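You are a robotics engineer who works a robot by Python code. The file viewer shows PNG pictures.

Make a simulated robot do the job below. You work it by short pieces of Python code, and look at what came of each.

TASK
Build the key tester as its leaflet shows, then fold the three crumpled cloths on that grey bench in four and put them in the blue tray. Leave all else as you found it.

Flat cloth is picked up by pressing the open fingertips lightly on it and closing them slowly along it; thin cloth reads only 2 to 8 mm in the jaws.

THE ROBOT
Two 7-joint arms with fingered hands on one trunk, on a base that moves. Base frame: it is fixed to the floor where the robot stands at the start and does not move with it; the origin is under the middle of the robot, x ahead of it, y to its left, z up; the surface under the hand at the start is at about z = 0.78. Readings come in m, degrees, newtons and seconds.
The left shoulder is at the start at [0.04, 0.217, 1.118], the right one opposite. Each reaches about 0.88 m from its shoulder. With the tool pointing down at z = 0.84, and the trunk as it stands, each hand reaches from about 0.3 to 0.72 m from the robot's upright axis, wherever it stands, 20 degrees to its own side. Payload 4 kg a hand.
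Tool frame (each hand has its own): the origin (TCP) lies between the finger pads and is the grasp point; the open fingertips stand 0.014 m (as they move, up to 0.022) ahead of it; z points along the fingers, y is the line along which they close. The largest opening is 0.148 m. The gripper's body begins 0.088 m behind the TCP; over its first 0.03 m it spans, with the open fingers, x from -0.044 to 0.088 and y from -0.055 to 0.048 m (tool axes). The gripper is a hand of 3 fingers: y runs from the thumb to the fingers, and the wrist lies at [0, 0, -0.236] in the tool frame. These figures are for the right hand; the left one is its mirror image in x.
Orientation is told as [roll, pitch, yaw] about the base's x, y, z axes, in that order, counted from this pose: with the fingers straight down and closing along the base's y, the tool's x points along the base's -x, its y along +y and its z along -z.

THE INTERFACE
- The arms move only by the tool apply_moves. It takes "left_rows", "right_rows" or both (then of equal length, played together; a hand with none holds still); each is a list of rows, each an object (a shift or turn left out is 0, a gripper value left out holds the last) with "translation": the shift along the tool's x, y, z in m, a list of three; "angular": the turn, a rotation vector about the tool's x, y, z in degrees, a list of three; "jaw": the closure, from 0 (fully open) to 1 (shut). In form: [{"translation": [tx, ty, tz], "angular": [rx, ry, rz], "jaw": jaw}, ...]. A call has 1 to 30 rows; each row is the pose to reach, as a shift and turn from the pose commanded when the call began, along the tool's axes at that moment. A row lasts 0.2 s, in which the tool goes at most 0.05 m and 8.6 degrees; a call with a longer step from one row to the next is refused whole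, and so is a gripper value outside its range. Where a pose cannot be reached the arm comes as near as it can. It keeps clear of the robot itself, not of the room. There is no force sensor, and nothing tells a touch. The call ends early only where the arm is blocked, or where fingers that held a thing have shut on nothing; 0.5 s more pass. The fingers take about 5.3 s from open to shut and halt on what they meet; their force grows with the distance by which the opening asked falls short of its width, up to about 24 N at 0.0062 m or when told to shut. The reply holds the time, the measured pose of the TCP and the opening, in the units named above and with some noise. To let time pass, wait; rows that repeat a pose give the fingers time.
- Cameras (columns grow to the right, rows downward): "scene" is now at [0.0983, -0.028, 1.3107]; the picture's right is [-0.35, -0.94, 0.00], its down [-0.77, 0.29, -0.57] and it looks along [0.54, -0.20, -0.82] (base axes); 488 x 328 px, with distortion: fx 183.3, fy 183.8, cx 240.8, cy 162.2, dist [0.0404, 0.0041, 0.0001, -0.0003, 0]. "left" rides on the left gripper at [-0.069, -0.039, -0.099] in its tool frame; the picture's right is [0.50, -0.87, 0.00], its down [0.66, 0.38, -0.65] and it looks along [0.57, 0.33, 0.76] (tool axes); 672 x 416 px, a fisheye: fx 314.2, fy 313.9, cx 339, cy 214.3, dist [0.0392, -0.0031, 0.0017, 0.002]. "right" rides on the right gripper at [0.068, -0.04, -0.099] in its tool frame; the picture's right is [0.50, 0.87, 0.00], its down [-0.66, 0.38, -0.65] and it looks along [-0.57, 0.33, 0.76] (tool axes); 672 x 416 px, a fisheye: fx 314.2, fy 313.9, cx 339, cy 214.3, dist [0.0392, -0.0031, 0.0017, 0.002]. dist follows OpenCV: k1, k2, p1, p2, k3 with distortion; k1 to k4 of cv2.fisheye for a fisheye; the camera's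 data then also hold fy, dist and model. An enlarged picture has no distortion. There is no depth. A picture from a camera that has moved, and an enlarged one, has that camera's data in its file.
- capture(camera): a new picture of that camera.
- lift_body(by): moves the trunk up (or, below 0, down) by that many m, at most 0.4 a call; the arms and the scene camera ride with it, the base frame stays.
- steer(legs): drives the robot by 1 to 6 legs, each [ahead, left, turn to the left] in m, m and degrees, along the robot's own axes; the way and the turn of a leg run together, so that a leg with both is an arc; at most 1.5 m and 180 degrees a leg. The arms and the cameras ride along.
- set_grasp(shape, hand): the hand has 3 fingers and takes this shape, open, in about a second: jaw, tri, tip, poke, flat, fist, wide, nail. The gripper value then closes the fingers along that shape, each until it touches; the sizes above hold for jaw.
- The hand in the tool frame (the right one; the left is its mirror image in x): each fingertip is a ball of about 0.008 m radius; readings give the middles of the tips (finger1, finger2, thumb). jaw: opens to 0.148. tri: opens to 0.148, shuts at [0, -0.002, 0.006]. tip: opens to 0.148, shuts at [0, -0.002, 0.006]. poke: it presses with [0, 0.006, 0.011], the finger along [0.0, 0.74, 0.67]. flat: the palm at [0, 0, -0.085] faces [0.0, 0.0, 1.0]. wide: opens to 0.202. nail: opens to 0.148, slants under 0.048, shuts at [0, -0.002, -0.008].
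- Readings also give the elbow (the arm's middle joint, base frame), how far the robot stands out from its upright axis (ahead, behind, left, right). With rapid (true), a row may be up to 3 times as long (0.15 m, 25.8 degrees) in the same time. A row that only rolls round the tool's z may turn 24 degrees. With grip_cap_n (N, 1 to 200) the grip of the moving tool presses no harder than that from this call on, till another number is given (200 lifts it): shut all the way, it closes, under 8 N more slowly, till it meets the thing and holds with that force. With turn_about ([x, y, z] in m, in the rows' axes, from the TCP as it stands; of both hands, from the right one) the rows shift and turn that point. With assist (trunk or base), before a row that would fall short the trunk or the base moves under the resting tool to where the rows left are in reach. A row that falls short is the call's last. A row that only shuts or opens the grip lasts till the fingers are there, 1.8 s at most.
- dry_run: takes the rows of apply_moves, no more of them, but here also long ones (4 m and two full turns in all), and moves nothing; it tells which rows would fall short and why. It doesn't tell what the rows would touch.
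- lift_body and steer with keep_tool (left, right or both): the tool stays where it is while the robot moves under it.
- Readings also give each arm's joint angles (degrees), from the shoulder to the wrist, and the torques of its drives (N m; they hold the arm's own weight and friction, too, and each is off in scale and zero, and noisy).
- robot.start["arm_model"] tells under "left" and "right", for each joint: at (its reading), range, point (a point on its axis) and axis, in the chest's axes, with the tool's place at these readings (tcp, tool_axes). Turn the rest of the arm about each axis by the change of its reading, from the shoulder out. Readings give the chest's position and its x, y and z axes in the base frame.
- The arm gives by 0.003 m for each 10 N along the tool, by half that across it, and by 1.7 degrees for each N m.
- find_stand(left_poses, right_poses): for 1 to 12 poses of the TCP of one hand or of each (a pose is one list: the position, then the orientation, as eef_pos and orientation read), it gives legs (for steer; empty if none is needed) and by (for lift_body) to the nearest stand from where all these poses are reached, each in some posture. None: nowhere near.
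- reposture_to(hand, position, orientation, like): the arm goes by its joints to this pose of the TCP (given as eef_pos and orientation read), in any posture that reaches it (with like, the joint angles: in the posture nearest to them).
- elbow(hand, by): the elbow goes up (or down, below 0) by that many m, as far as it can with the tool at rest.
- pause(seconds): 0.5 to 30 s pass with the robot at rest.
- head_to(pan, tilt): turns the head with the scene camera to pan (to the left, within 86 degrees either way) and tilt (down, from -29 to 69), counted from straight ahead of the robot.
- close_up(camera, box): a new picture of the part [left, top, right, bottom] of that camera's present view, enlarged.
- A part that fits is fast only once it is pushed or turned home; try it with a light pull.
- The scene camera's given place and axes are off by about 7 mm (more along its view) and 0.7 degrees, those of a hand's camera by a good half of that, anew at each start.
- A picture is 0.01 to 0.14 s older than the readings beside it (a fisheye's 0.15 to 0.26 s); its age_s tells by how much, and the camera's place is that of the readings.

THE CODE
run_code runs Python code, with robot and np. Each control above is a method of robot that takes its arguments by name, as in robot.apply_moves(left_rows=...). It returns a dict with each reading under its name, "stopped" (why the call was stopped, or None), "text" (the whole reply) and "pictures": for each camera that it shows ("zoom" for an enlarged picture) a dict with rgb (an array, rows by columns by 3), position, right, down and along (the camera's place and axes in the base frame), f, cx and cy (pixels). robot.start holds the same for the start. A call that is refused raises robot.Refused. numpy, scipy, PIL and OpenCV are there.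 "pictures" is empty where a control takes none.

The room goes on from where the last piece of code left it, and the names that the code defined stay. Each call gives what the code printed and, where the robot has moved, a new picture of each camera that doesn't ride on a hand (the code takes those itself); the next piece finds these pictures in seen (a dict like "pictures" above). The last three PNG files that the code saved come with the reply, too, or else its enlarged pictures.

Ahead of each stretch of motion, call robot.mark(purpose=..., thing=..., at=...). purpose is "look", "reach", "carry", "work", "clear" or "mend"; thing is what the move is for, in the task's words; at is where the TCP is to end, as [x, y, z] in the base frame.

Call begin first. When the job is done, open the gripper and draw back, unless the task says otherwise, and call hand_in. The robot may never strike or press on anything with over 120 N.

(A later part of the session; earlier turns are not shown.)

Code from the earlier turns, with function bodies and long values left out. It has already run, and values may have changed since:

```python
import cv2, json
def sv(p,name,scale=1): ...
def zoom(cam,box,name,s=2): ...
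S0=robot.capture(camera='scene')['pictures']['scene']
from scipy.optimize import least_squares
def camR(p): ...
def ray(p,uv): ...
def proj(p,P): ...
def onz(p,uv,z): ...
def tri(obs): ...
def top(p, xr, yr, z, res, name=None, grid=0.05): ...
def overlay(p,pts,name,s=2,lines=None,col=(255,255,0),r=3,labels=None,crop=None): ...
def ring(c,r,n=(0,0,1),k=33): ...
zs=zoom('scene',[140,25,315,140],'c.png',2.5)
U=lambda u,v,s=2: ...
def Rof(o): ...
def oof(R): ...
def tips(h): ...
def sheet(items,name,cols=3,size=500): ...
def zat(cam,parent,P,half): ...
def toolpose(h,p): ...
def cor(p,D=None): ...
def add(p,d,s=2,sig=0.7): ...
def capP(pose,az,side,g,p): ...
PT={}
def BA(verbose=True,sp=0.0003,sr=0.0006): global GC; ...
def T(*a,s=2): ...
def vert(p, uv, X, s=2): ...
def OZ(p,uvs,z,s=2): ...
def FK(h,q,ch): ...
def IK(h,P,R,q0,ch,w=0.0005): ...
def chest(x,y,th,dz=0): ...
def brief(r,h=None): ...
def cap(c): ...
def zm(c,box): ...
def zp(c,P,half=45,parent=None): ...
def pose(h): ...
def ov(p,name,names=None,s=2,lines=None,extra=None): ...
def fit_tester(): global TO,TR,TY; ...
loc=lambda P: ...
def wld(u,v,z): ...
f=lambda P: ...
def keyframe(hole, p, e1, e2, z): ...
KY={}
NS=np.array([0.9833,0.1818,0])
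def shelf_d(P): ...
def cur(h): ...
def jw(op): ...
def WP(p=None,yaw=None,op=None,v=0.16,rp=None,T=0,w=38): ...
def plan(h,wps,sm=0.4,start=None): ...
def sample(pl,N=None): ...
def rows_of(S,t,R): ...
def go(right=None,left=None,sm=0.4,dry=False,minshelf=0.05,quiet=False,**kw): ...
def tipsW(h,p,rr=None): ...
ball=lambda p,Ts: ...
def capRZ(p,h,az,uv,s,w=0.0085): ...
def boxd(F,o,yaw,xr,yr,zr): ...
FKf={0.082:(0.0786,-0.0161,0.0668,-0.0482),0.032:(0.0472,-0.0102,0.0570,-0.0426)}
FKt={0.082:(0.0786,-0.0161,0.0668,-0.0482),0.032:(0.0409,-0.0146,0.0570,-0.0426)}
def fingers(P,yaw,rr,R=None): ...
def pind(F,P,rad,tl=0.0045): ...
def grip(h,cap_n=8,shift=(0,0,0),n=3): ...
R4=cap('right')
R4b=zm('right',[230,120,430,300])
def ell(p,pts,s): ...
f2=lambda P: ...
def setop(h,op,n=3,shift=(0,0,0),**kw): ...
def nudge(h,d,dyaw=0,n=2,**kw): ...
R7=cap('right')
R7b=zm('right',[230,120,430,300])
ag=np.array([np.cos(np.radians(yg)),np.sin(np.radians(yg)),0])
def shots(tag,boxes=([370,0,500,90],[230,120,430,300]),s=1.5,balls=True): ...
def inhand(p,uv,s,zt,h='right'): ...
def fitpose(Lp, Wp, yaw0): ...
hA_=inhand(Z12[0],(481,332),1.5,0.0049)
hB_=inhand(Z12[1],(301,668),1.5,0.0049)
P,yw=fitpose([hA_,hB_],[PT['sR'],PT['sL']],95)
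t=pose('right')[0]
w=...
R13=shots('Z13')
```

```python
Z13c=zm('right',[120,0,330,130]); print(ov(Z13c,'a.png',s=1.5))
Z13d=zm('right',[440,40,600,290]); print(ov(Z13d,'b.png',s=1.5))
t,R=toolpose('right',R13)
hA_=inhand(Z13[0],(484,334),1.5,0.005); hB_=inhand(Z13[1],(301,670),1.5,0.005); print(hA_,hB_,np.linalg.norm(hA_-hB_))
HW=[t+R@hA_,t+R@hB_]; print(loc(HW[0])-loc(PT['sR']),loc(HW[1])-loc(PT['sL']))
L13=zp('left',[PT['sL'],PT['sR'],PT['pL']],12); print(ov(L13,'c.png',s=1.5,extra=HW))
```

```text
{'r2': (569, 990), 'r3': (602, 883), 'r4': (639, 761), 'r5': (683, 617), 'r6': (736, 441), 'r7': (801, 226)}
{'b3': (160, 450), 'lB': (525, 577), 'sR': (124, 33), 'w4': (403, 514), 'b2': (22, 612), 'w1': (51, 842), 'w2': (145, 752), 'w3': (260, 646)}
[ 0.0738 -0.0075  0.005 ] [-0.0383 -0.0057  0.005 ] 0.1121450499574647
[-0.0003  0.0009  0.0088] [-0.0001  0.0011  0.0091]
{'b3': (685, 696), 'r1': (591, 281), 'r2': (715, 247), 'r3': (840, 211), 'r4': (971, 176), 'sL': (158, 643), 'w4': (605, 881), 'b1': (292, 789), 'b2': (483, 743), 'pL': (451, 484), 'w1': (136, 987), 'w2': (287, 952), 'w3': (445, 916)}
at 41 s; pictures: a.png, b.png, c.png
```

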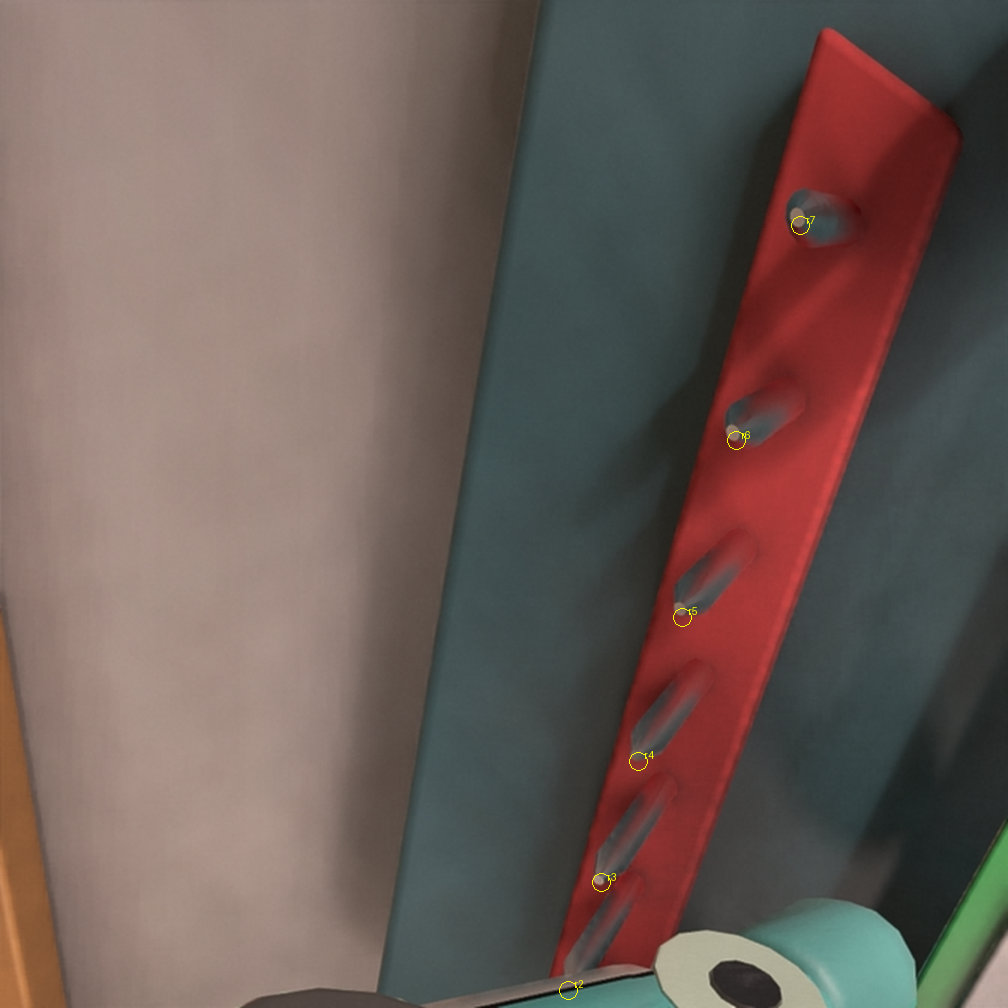

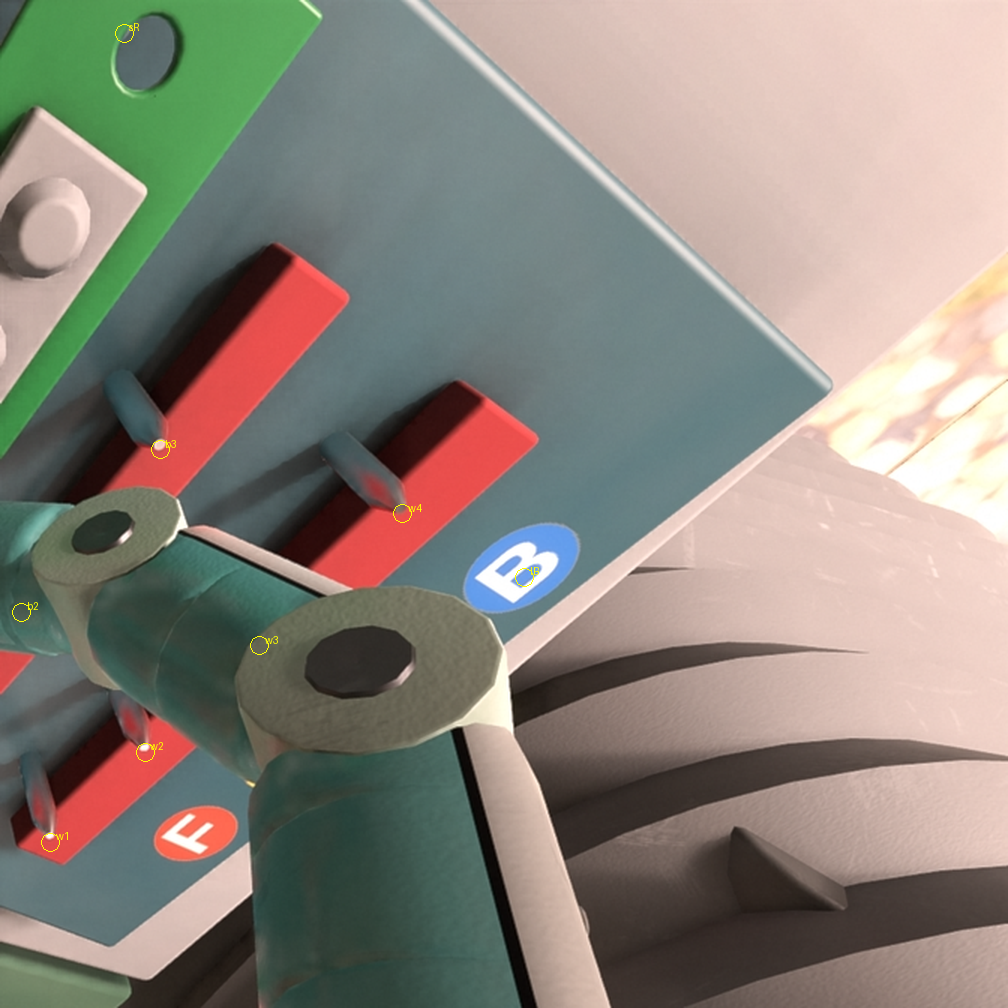

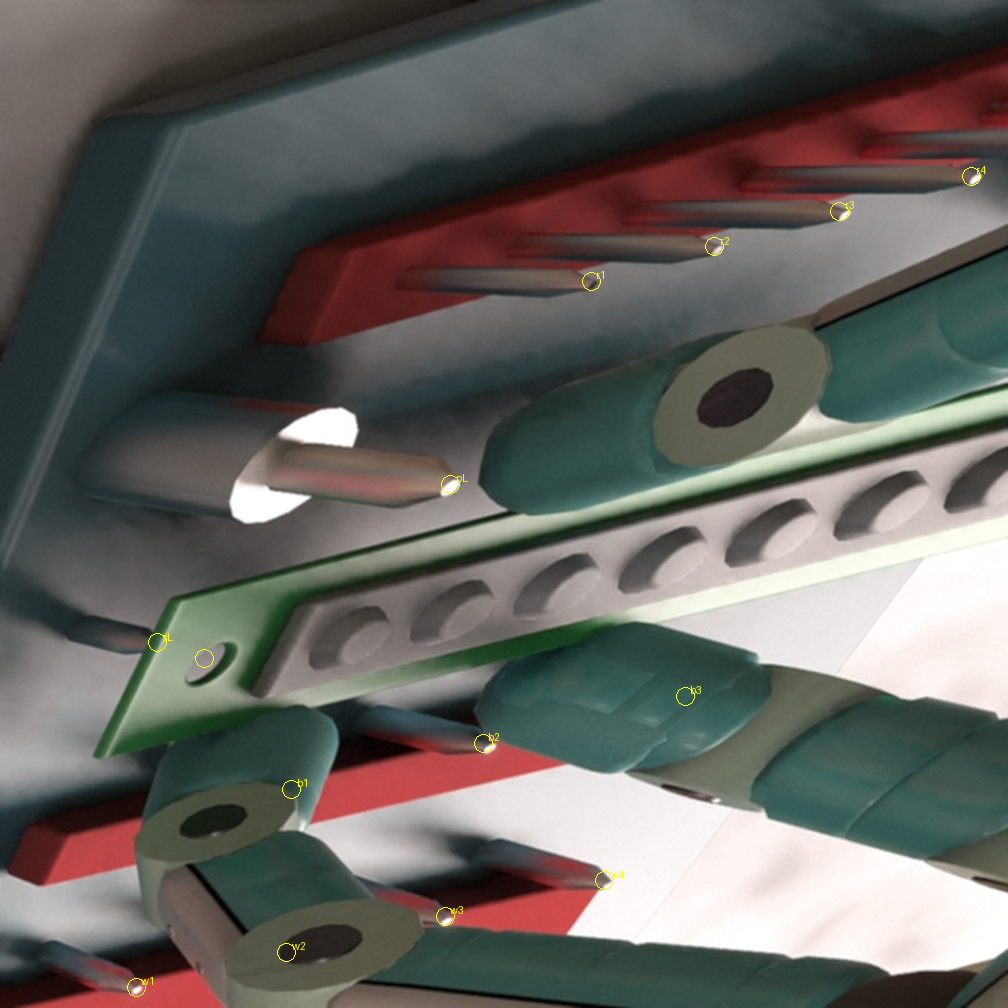

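```python
def viewfit(items,s=1.5,addobs=True,yaw=False):
    ob=[(cor(p),k,np.array(U(uv[0],uv[1],s))) for p,d in items for k,uv in d.items()]
    def f(x): return np.r_[np.concatenate([(proj(q,PT[k]+x)[0]-uv)/q['f']*((PT[k]-q['position'])@q['along'])*1e3/0.15 for q,k,uv in ob]),x*1e3/np.array([1.5,1.5,0.6])]
    r=least_squares(f,np.zeros(3),x_scale=1e-3); print('view offset mm',np.round(r.x*1e3,2),'rms mm',np.round(np.sqrt(np.mean(r.fun[:-3]**2))*0.15,2))
    if addobs:
        for p,d in items: add(p,d,s=s,sig=1.5)
    return r.x
d=viewfit([(Z13c,dict(r7=(797,217),r6=(733,433),r5=(679,609))),(Z13d,dict(b3=(160,445),w2=(145,747),w1=(50,836))),(Z13[1],dict(b1=(725,543),w1=(947,708)))])
P,yw=fitpose([hA_,hB_],[PT['sR']+d,PT['sL']+d],95); t,R,o=cur('right'); print(P,yw,t,o,(P-t)*1e3)
P[2]=0.8135+d[2]
go(right=[WP(np.r_[P[:2],0.8195],yw,v=0.02),WP(P,yw,v=0.015),WP(T=0.4)],sm=0.2)
R14=shots('Z14')
```

```text
view offset mm [ 0.39 -0.34 -0.58] rms mm 0.18
[ 0.4383 -0.0044  0.8151] 93.76360688517912 [ 0.4377 -0.0031  0.8247] [-0.0089 -0.2656 93.6708] [ 0.6426 -1.2977 -9.5758]
right rows 7 shelf 0.246
t=42.0 stopped=None
 right [0.4375, -0.0042, 0.8131] [0.3, 0.3, 93.7] open 0.0347 q [78.7, 38.5, -88.6, 120.5, -135.6, 109.2, 62.7]
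right joints allow a turn about the tool's z of: [130.0, -250.0]
right err mm [-0.1 -0.1  0.2] deg [ 0.2   0.23 -0.09] tips [[0.021, 0.0117, 0.005], [-0.0216, 0.0136, 0.0069], [-0.0006, -0.0252, 0.0056]]
at 42 s; pictures: scene, a.png, b.png
```

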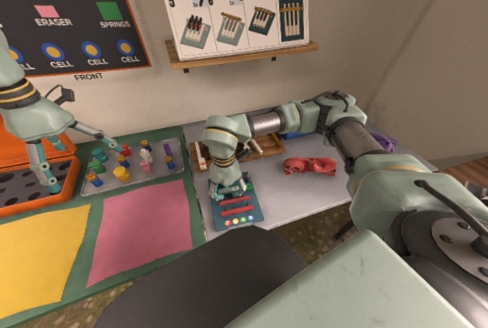

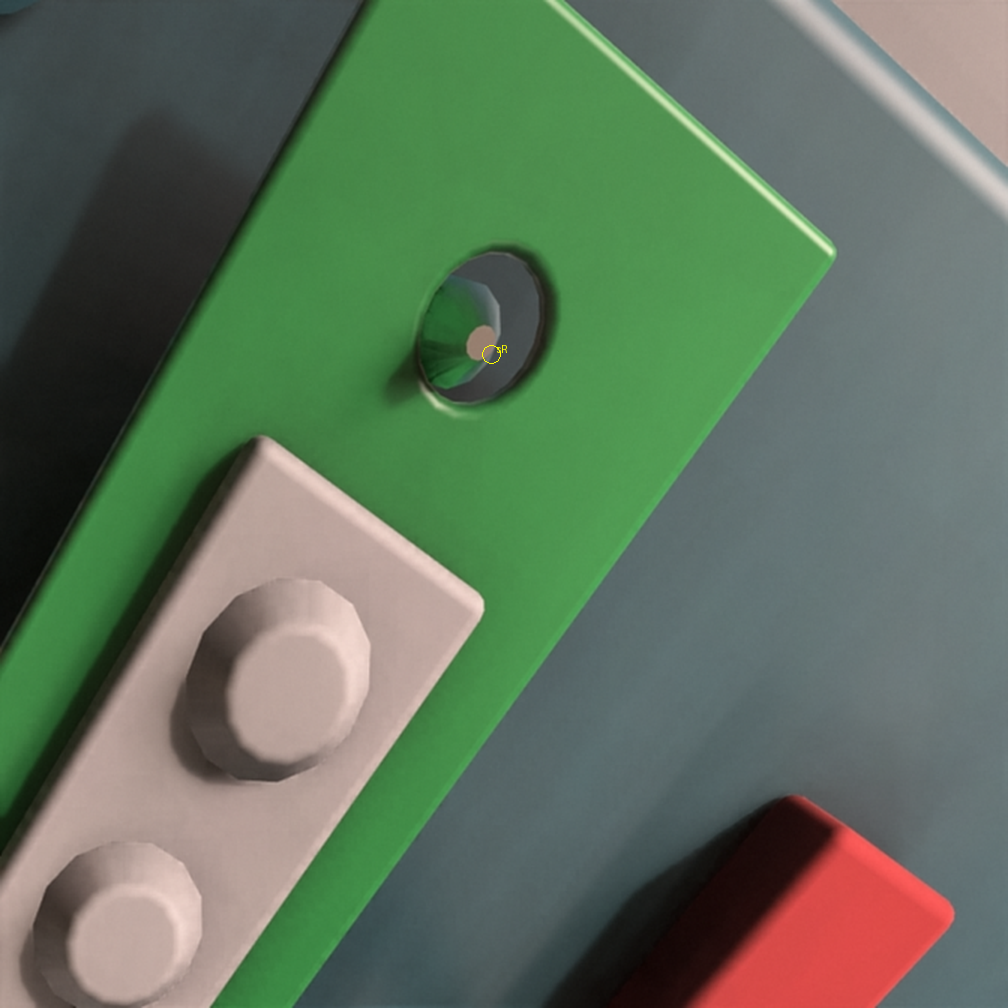

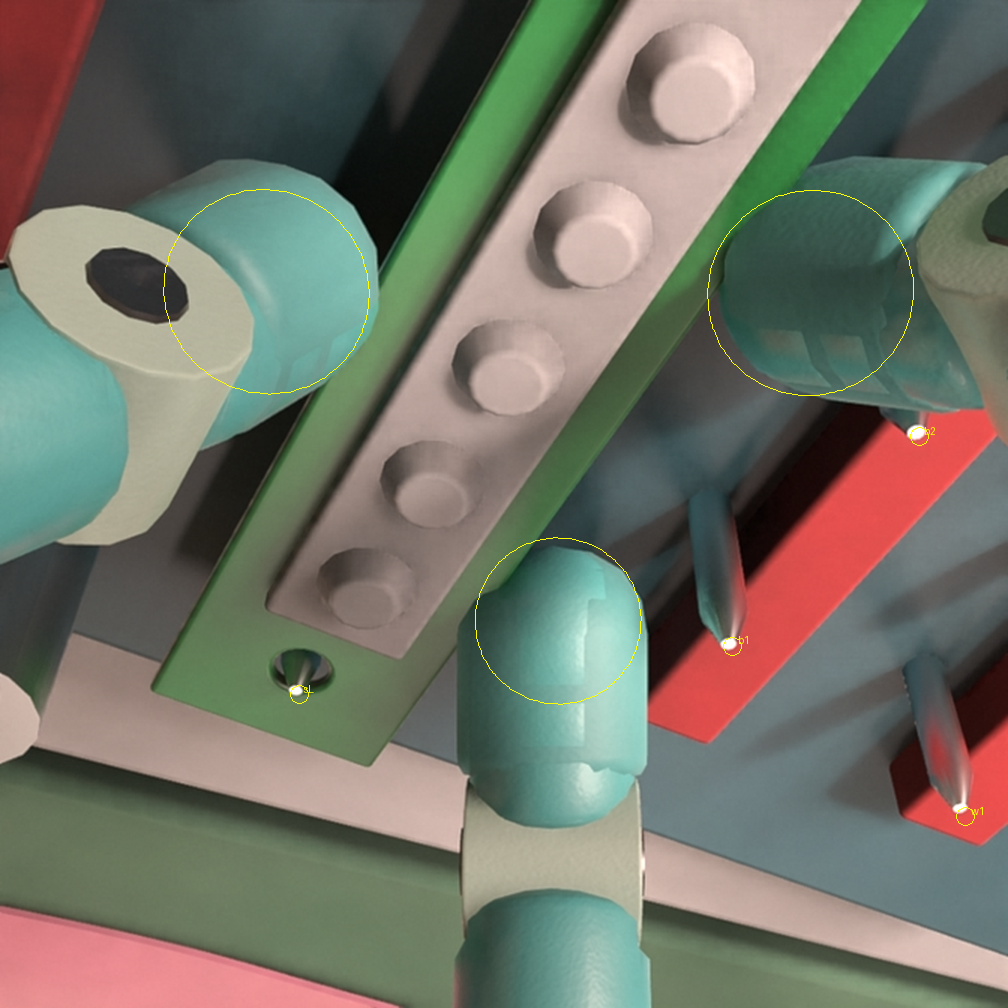

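```python
d=viewfit([(Z14[0],dict(sR=(482,343))),(Z14[1],dict(sL=(296,691),b1=(729,644),w1=(961,808),b2=(917,432)))])
t=pose('right')[0]
go(right=[WP(t+[0,0,-0.0018],v=0.015)],sm=0.2,quiet=True)
robot.mark(purpose='clear',thing='green contact strip',at=(t+[0,0,0.035]).tolist())
go(right=[WP(op=0.041),WP(T=0.5),WP(t+[0,0,0.035],v=0.06),WP(T=0.3)],sm=0.2)
R15=shots('Z15',boxes=([330,0,500,140],[230,150,430,320]),balls=False)
L15=zp('left',[PT['sL'],PT['sR'],PT['pL']],12); ov(L15,'c.png',s=1.5)
```

```text
view offset mm [ 0.46 -0.09 -0.33] rms mm 0.17
t=43.0 stopped=None
 right [0.4382, -0.0047, 0.8115] [0.3, 0.3, 93.7] open 0.0347 q [78.5, 38.6, -88.7, 120.3, -135.7, 109.0, 62.5]
right joints allow a turn about the tool's z of: [130.0, -250.0]
right err mm [ 0.8 -0.6  0. ] deg [-0.01 -0.01  0.02] tips [[0.021, 0.0117, 0.005], [-0.0216, 0.0136, 0.0069], [-0.0006, -0.0252, 0.0056]]
right rows 10 shelf 0.242
t=45.4 stopped=None
 right [0.437, -0.0039, 0.8482] [0.3, 0.2, 93.7] open 0.0397 q [82.7, 38.6, -86.8, 121.6, -132.3, 112.3, 62.0]
right joints allow a turn about the tool's z of: [130.0, -250.0]
right err mm [-0.5  0.2  0. ] deg [-0.02 -0.02 -0.02] tips [[0.0249, 0.0142, 0.0071], [-0.0243, 0.0141, 0.0062], [0.0001, -0.0276, 0.0059]]
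at 45 s; pictures: scene, a.png, b.png, c.png
```

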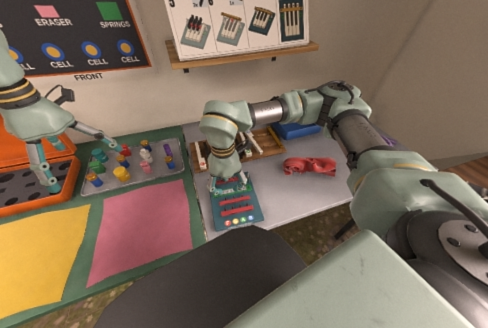

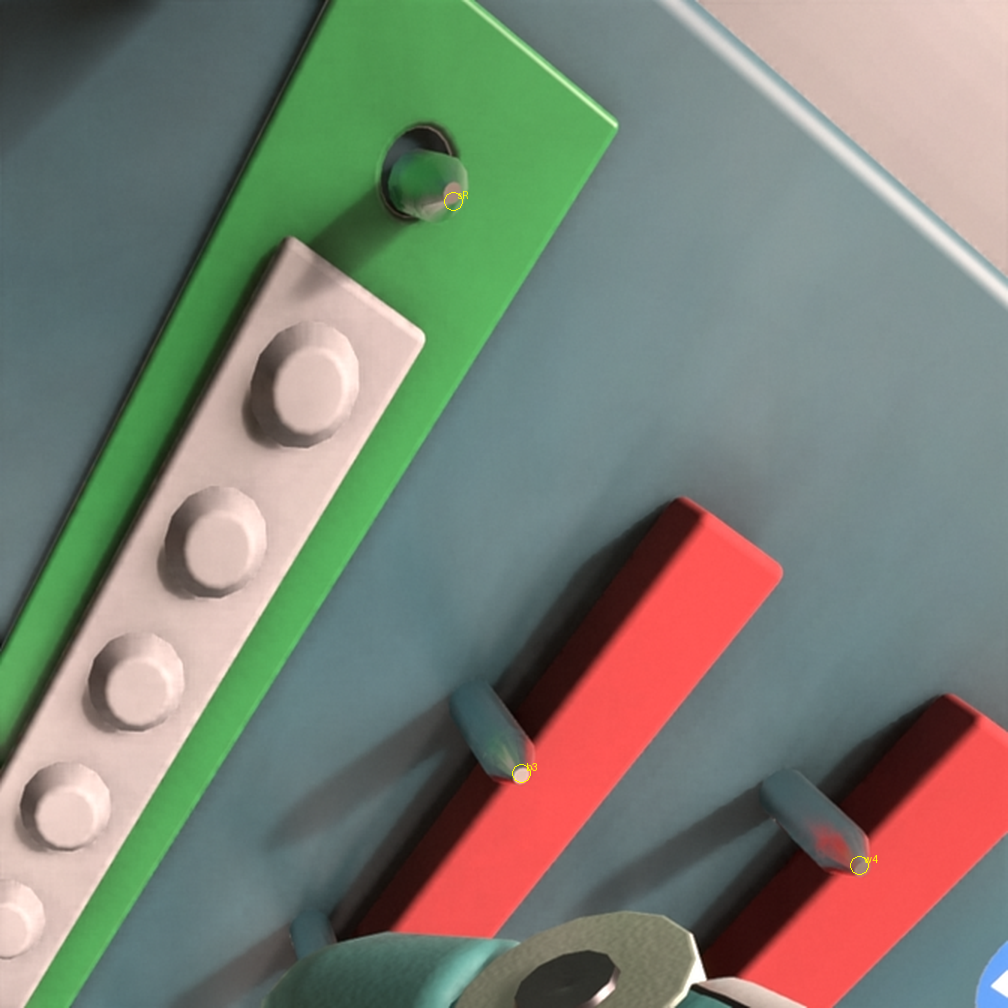

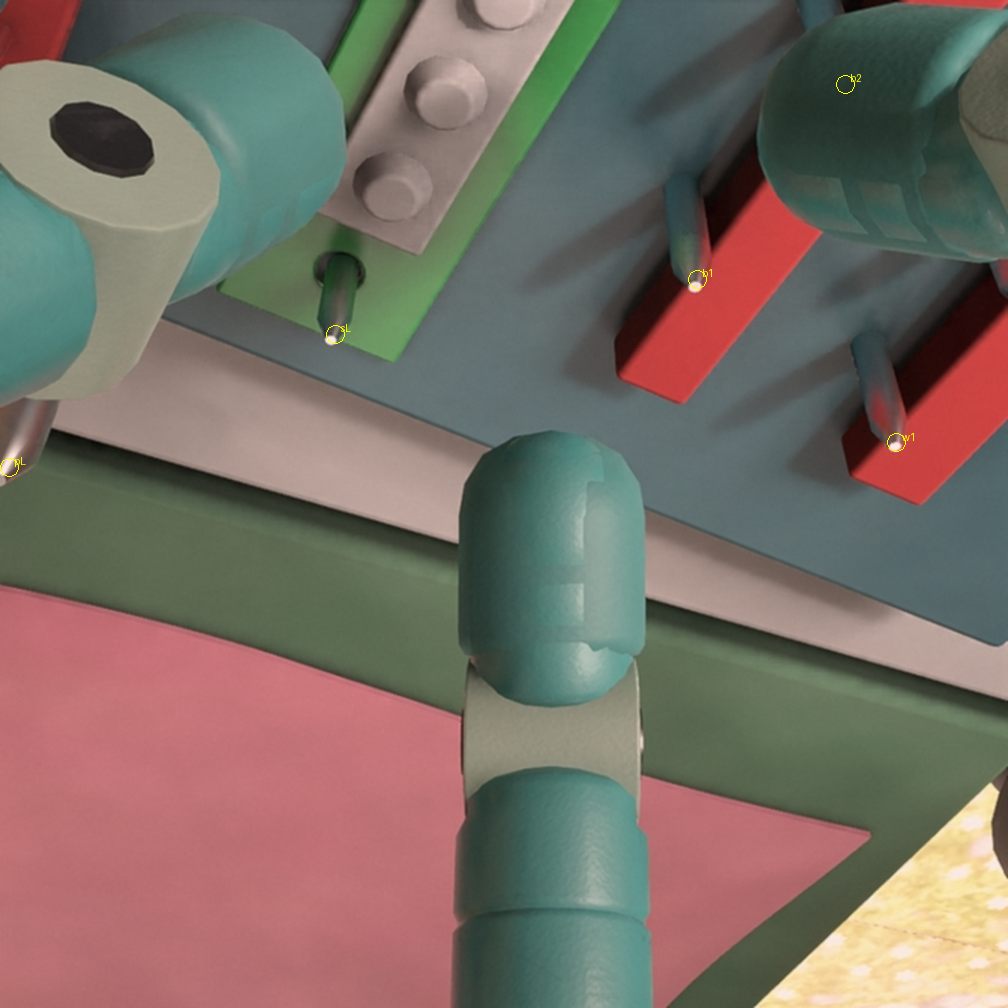

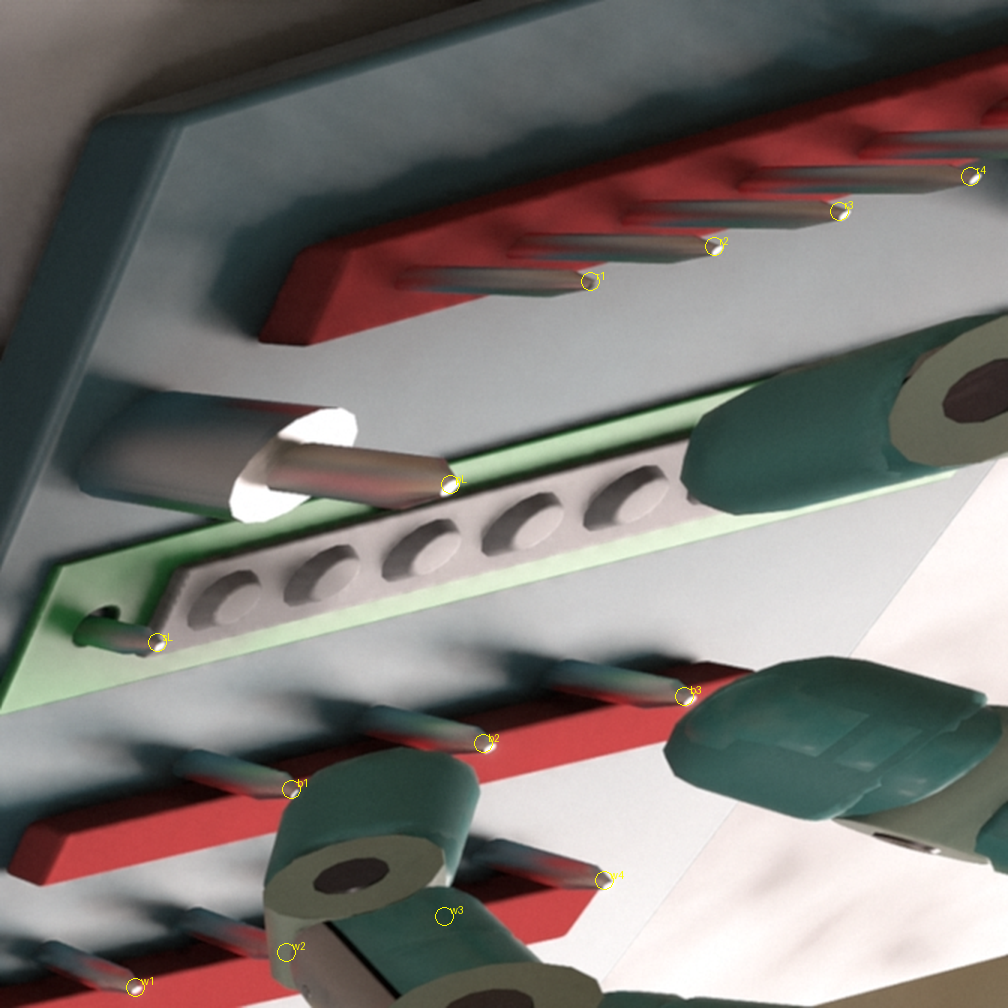

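```python
d=viewfit([(Z15[0],dict(sR=(451,193),b3=(521,774),w4=(860,864))),(Z15[1],dict(sL=(331,340),b1=(695,286),w1=(895,446)))])
for k in('hSn','hSf'): PT.pop(k,None)
sd=BA(); fit_tester()
Sx=cap('scene'); print(Sx['position'],S0['position'])
zs2=zm('scene',[150,25,325,140]); sv(zs2,'a.png',2.5)
def refine(pa,uva,pb,s=2.5,half=14):
    # track a patch from picture a into picture b via plane guess
    qa,qb=cor(pa),cor(pb); ua=np.array(U(uva[0],uva[1],s)); best=[]
    g=np.arange(-half,half+.1,0.5); X,Y=np.meshgrid(g,g); uv=np.c_[X.ravel(),Y.ravel()]+ua
    A=cv2.remap(pa['rgb'],uv[:,:1].astype(np.float32),uv[:,1:].astype(np.float32),cv2.INTER_CUBIC).astype(float).ravel(); D=ray(qa,uv)
    for t in np.arange(0.5,1.1,0.004):
        ub=proj(qb,qa['position']+D*t).astype(np.float32); B=cv2.remap(pb['rgb'],ub[:,:1],ub[:,1:],cv2.INTER_CUBIC).astype(float).ravel()
        best.append((np.corrcoef(A,B)[0,1],t))
    c_,t=max(best); X=qa['position']+ray(qa,ua)[0]*t; return round(c_,3),X,round(X@NS,3)
for uv in((125,300),(180,260),(1140,150),(1076,130),(82,135),(237,340),(848,245),(800,575),(740,815-30)): print(uv,refine(zs,uv,zs2))
print('finger r15',capRZ(R4b,'right',30,(921,286),1.5),capRZ(R4,'right',30,(739,300),1.5,0.0094),'r25',capRZ(R7,'right',30,(874,298),2),capRZ(R7,'right',30,(1024,388),2,0.0094),'thumb r25',capRZ(R7b,'right',270,(133,283),1.5))
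```

```text
view offset mm [ 0.6  -0.09  1.21] rms mm 0.16
scene [-7.5  4.8 -4.1] [ 0.31 -0.46 -0.47] +- [1.2 2.1 2.2] [0.09 0.11 0.06]
left [-2.4  0.9 -3.1] [-0.13  0.04  0.36] +- [0.2 1.9 2.1] [0.09 0.07 0.06]
right [0.3 0.1 5.2] [-0.02  0.04 -0.01] +- [0.2 1.9 2.1] [0.07 0.07 0.05]
caps [ 0.0783 -0.0159  0.0085  0.0665 -0.048   0.0094] rms 0.4677041007214381
[('right', 'hA', array([-2.8, -0. ])), ('scene', 'cap270_0', array([2.8, 0.1]))]
view shifts mm [0.11 0.15 0.13 0.12 0.33 0.64 0.19 0.14 0.07]
[ 0.1082 -0.0052  1.3201] [ 0.1086 -0.0185  1.32  ]
(125, 300) (np.float64(0.96), array([0.6914, 0.1123, 1.1089]), np.float64(0.7))
(180, 260) (np.float64(0.993), array([0.6884, 0.0862, 1.1233]), np.float64(0.693))
(1140, 150) (np.float64(0.995), array([ 0.772 , -0.3646,  1.1135]), np.float64(0.693))
(1076, 130) (np.float64(0.99), array([ 0.7671, -0.3263,  1.1255]), np.float64(0.695))
(82, 135) (np.float64(0.995), array([0.8487, 0.1409, 1.1267]), np.float64(0.86))
(237, 340) (np.float64(0.995), array([0.8869, 0.1004, 1.0132]), np.float64(0.89))
(848, 245) (np.float64(0.994), array([ 0.9493, -0.2733,  1.0163]), np.float64(0.884))
(800, 575) (np.float64(-0.63), array([ 0.6291, -0.1624,  0.9873]), np.float64(0.589))
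(740, 785) (np.float64(0.943), array([ 0.7361, -0.1619,  0.7692]), np.float64(0.694))
finger r15 (np.float64(0.03286028913181268), np.float64(-0.01240574954223567)) (np.float64(0.048104410813063374), np.float64(-0.040613268772042396)) r25 (np.float64(0.04136905213835606), np.float64(-0.009084971925813317)) (np.float64(0.05298314966060531), np.float64(-0.041281810675518525)) thumb r25 (np.float64(0.0351386575572223), np.float64(-0.013851723704762026))
at 45 s; pictures: a.png
```

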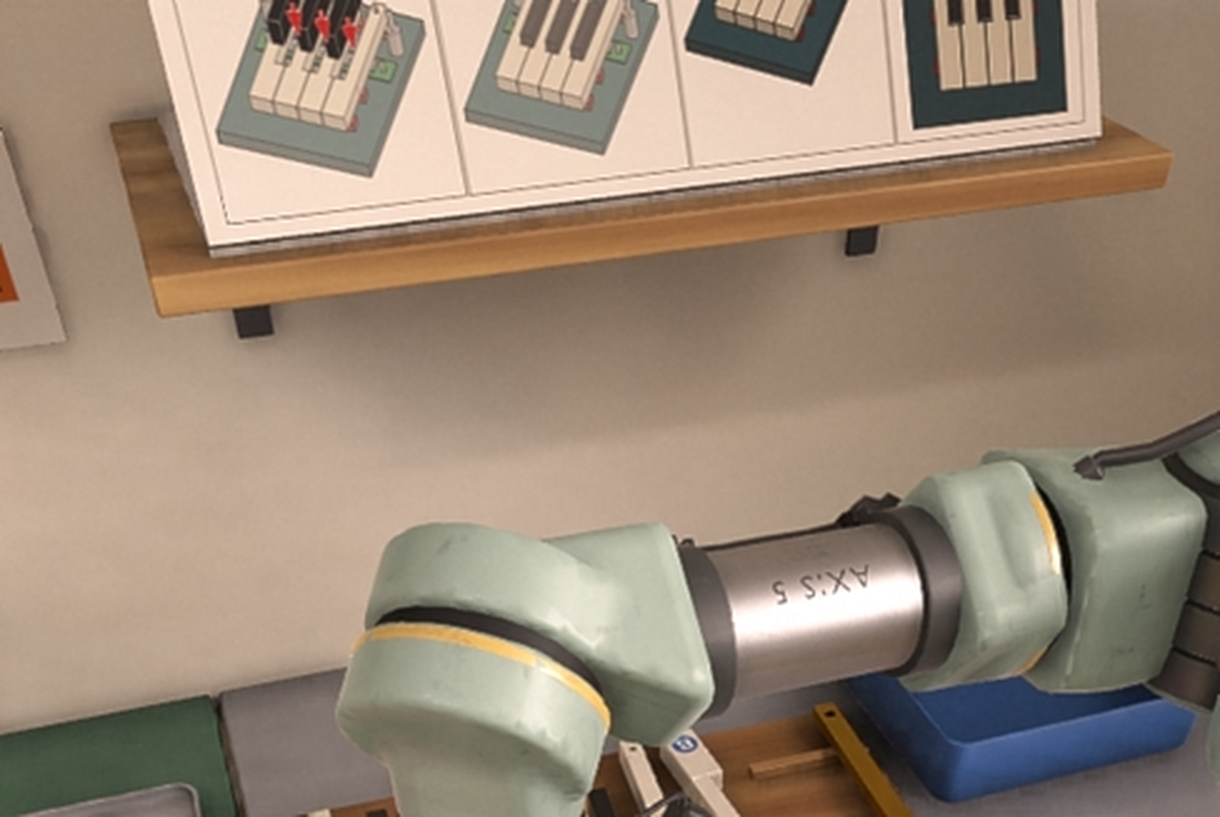

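```python
def shelf_d(P):
    s=P@NS; t=P@np.array([-0.1818,0.9833,0])
    ds=max(0,0.684-s); dz=max(0,1.10-P[2]); dt=max(0,t-(-0.012),(-0.505)-t)
    return np.sqrt(ds*ds+dz*dz+dt*dt)
FKf[0.0255]=(0.0414,-0.0091,0.053,-0.0413); FKf[0.015]=(0.032,-0.0078,0.0475,-0.0395); FKt[0.025]=(0.0351,-0.0139,0.053,-0.0413); FKt[0.015]=(0.0268,-0.0128,0.0475,-0.0395)
av=lambda y:np.array([np.cos(np.radians(y)),np.sin(np.radians(y)),0]); lv=lambda y:np.array([-np.sin(np.radians(y)),np.cos(np.radians(y)),0])
HK={'F':'hF','G':'hG','A':'hA','B':'hB','K1':'hK1','K2':'hK2','K3':'hK3'}; HEAD={'F':-0.005,'G':-0.0017,'A':0.0017,'B':0.005}
onrack=set(HK)
def keyboxes(k):
    if k[0]=='K': return [((-0.088,0.01),(-0.006,0.006),(0,0.805)),((-0.088,-0.026),(-0.0055,0.0055),(0,0.8153))]
    return [((-0.09,0.01),(-0.006,0.006),(0,0.805)),((-0.135,-0.09),(HEAD[k]-0.011,HEAD[k]+0.011),(0,0.805))]
def rackclear(P,yaw,rr):
    F=fingers(P,yaw,rr); out={}
    for k in onrack:
        c_=np.min([boxd(F,PT[HK[k]],KY[k],*b) for b in keyboxes(k)],0)
        if c_.min()<8: out[k]=c_.tolist()
    return out
def gpose(k,u,yaw,z,off=0.0):
    # hand's middle for a grip at u along key k; off: toward the fingers' side
    R=Rof([0,0,yaw]); P=PT[HK[k]]+u*av(KY[k])+(0.0043+off)*R[:,1]; P[2]=z; return P
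yF=KY['F']+180
for off in(0,0.0008):
  for rr in(0.0205,0.0172): print(off,rr,rackclear(gpose('F',-0.058,yF,0.8072,off),yF,rr))
GF=gpose('F',-0.058,yF,0.8072,0.0003); t=pose('right')[0]
H=GF+[0,0,0.022]
w=[WP(t+[0,0,0.018],v=0.08),WP(GF-0.035*av(KY['F'])+[0,0,0.05],yF,0.025,v=0.13),WP(H,yF,v=0.06),WP(T=0.3)]
go(right=w,dry=True)
robot.mark(purpose='reach',thing='key F',at=GF.tolist())
go(right=w)
R16=cap('right'); sv(R16,'a.png',2)
```

```text
0 0.0205 {'K1': [-1.3, -5.7, 34.6], 'F': [0.3, -0.9, 1.9]}
0 0.0172 {'K1': [-1.8, -4.2, 31.3], 'F': [-1.4, -1.4, -1.4]}
0.0008 0.0205 {'K1': [-1.9, -6.5, 33.8], 'F': [1.1, -0.6, 1.1]}
0.0008 0.0172 {'K1': [-2.4, -5.0, 30.5], 'F': [-0.6, -0.6, -2.2]}
right rows 21 shelf 0.052
every row is in reach
right fingertips at the last pose, as now bent (base frame): [[0.667, 0.075, 0.823], [0.618, 0.068, 0.823], [0.636, 0.113, 0.823]]
right rows 21 shelf 0.052
t=49.8 stopped=None
 right [0.6401, 0.0861, 0.8296] [0.1, 0.2, -171.7] open 0.0251 q [90.7, 16.2, -102.9, 58.0, -111.7, 95.0, -66.2]
right joints allow a turn about the tool's z of: [260.0, -100.0]
right err mm [0.7 1.9 0.2] deg [ 0.02  0.29 -0.12] tips [[0.0174, 0.0109, 0.0064], [-0.0182, 0.0115, 0.0059], [-0.0007, -0.0205, 0.0058]]
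at 50 s; pictures: scene, a.png
```

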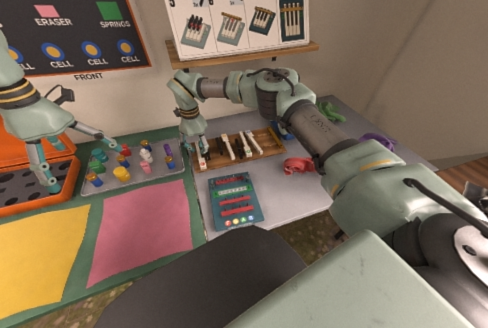

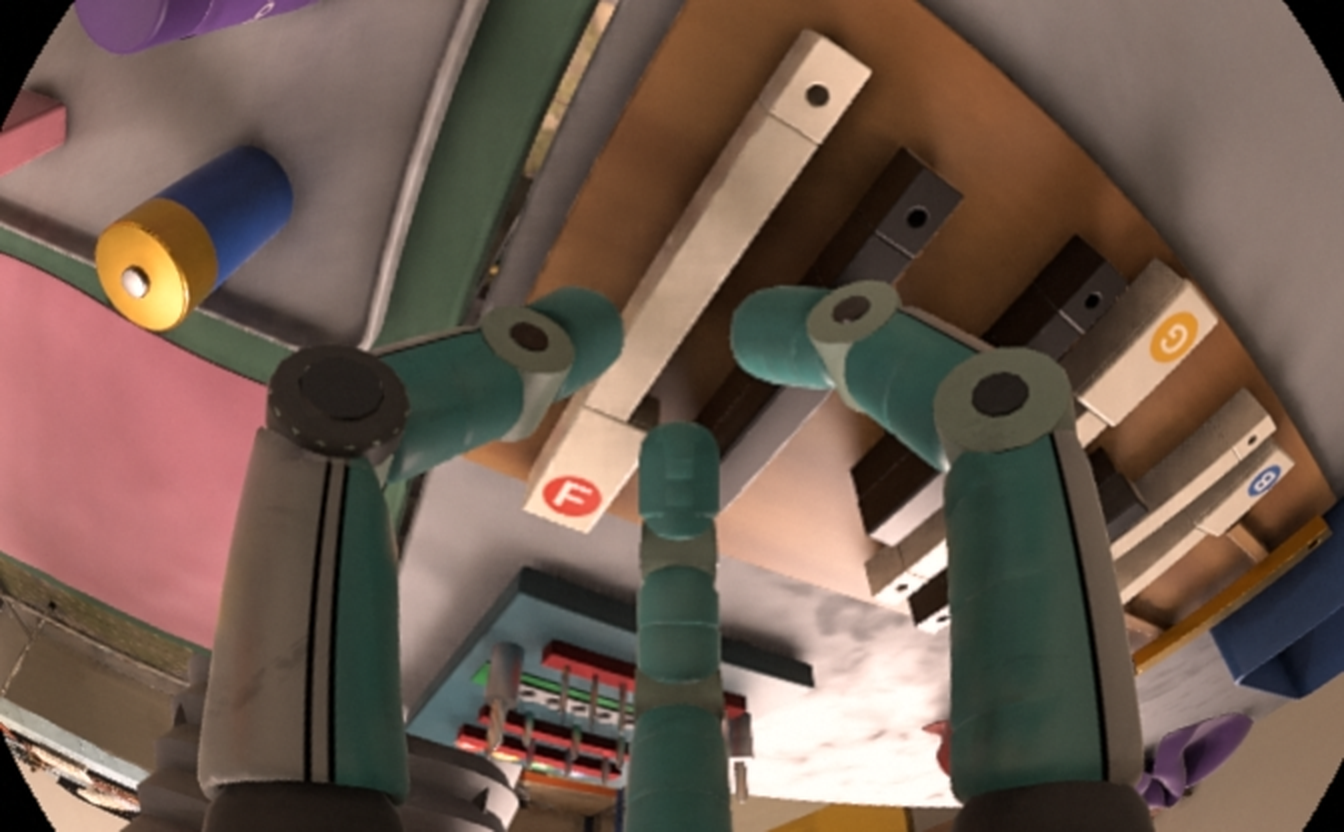

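```python
Z16a=zm('right',[370,0,500,140]); Z16b=zm('right',[240,150,400,280]); print(ov(Z16a,'a.png',s=1.5),ov(Z16b,'b.png',s=1.5))
for z,off in((0.816,0),(0.814,-0.0005),(0.812,-0.001),(0.810,-0.003),(0.808,-0.005),(0.8072,-0.0055)):
    print(z,off,rackclear(gpose('F',-0.058,yF,z,off),yF,0.0205))
```

```text
{'hF': (281, 497), 'hK1': (548, 837)} {'tF': (293, 738)}
0.816 0 {'K1': [-0.4, -0.9, 34.9], 'F': [1.6, 1.6, 3.1]}
0.814 -0.0005 {'K1': [-0.5, -1.4, 35.2], 'F': [0.3, 0.3, 2.8]}
0.812 -0.001 {'K1': [-0.3, -2.6, 35.6], 'F': [-0.7, -0.7, 2.9]}
0.81 -0.003 {'K1': [1.4, -2.0, 37.6], 'F': [-2.8, -2.8, 4.9]}
0.808 -0.005 {'K1': [2.5, -0.6, 39.6], 'F': [-4.7, -4.8, 6.9]}
0.8072 -0.0055 {'K1': [2.9, -0.2, 40.1], 'F': [-5.3, -5.3, 7.4]}
at 50 s; pictures: a.png, b.png
```

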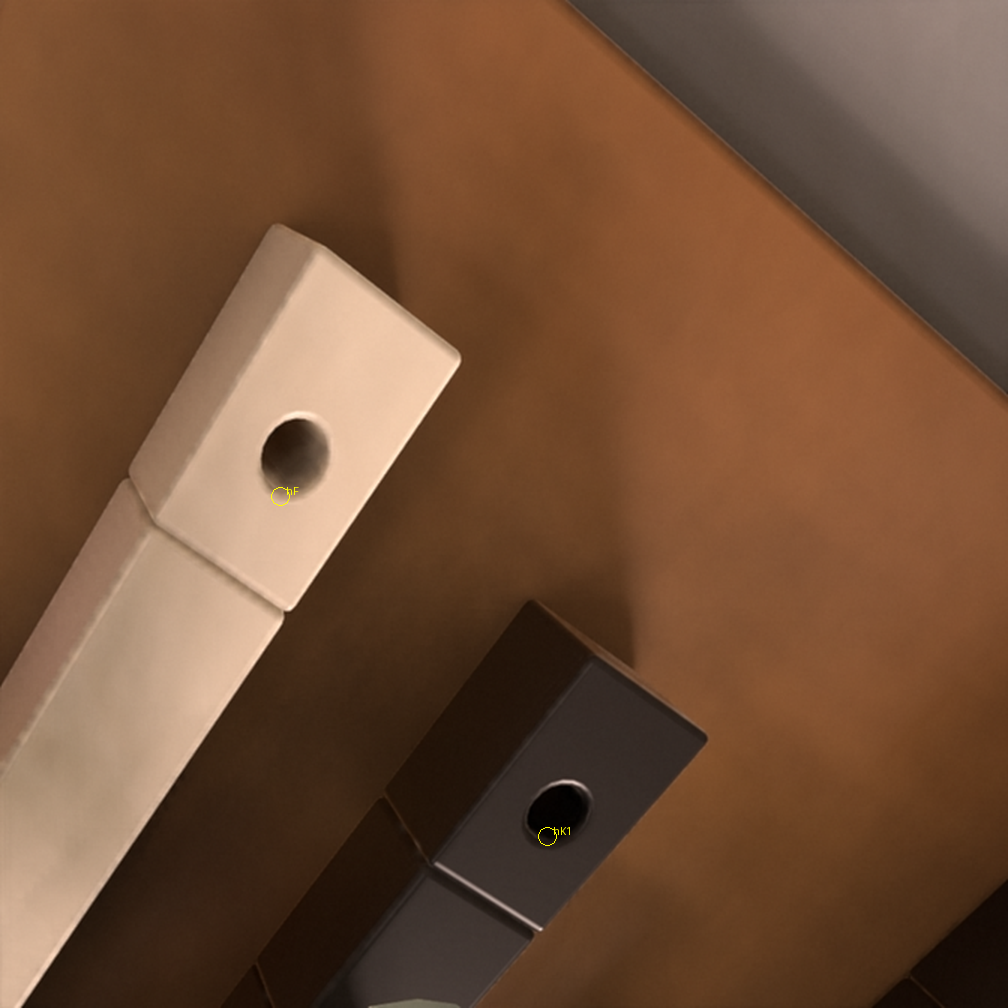

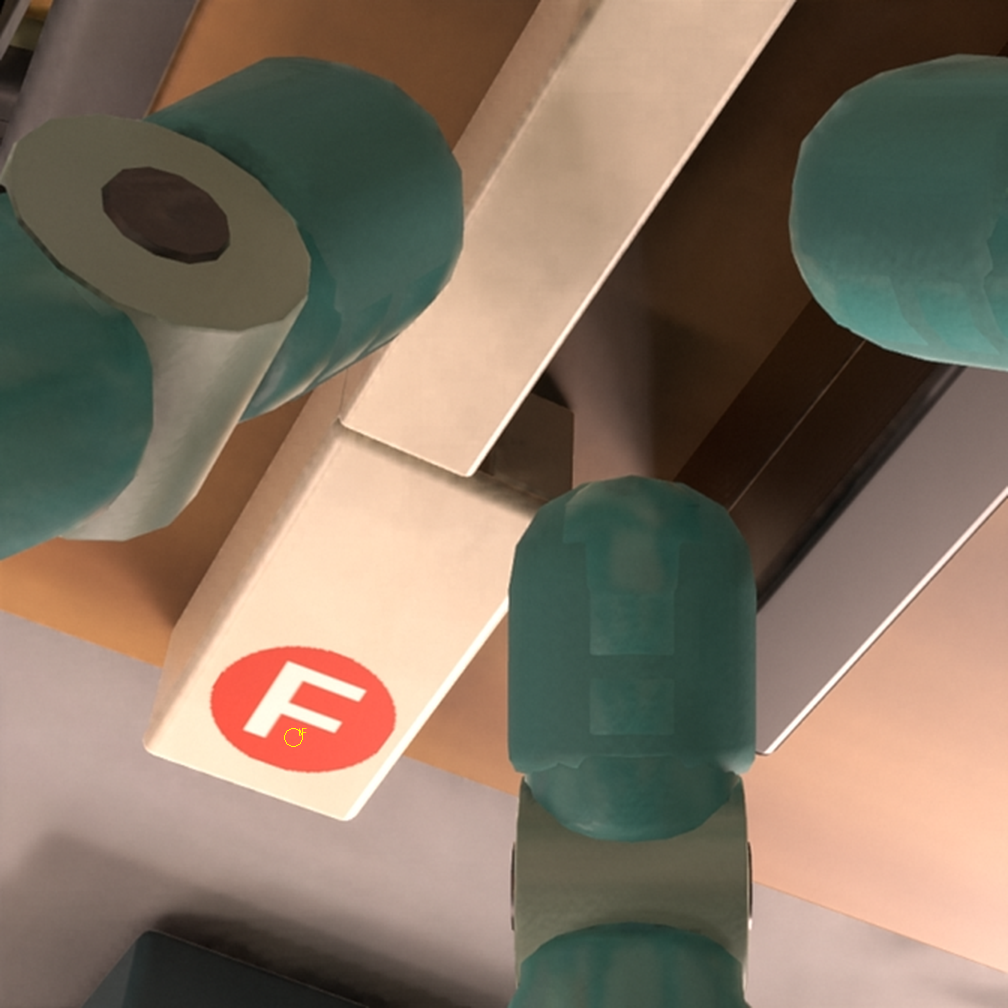

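```python
r=robot.pause(seconds=0.5); brief(r,'right'); print(cur('right')[0],cur('right')[2])
Z16a=zm('right',[370,0,500,140]); Z16b=zm('right',[240,150,400,280]); print(ov(Z16a,'a.png',s=1.5),ov(Z16b,'b.png',s=1.5))
Z16c=zm('right',[510,110,660,260]); print(ov(Z16c,'c.png',s=1.5))
```

```text
t=50.3 stopped=None
 right [0.6399, 0.0863, 0.8296] [0.1, 0.3, -171.7] open 0.0251 q [90.7, 16.2, -102.9, 58.1, -111.7, 94.9, -66.2]
[0.6407 0.0866 0.8294] [  0.017    0.3272 188.3521]
{'hF': (286, 497), 'hK1': (552, 837)} {'tF': (297, 739)}
{'hA': (640, 697), 'hBf': (923, 941), 'hK2': (172, 430), 'tG': (390, 485), 'tB': (693, 776), 'hSf': (754, 858)}
at 50 s; pictures: scene, a.png, b.png, c.png
```

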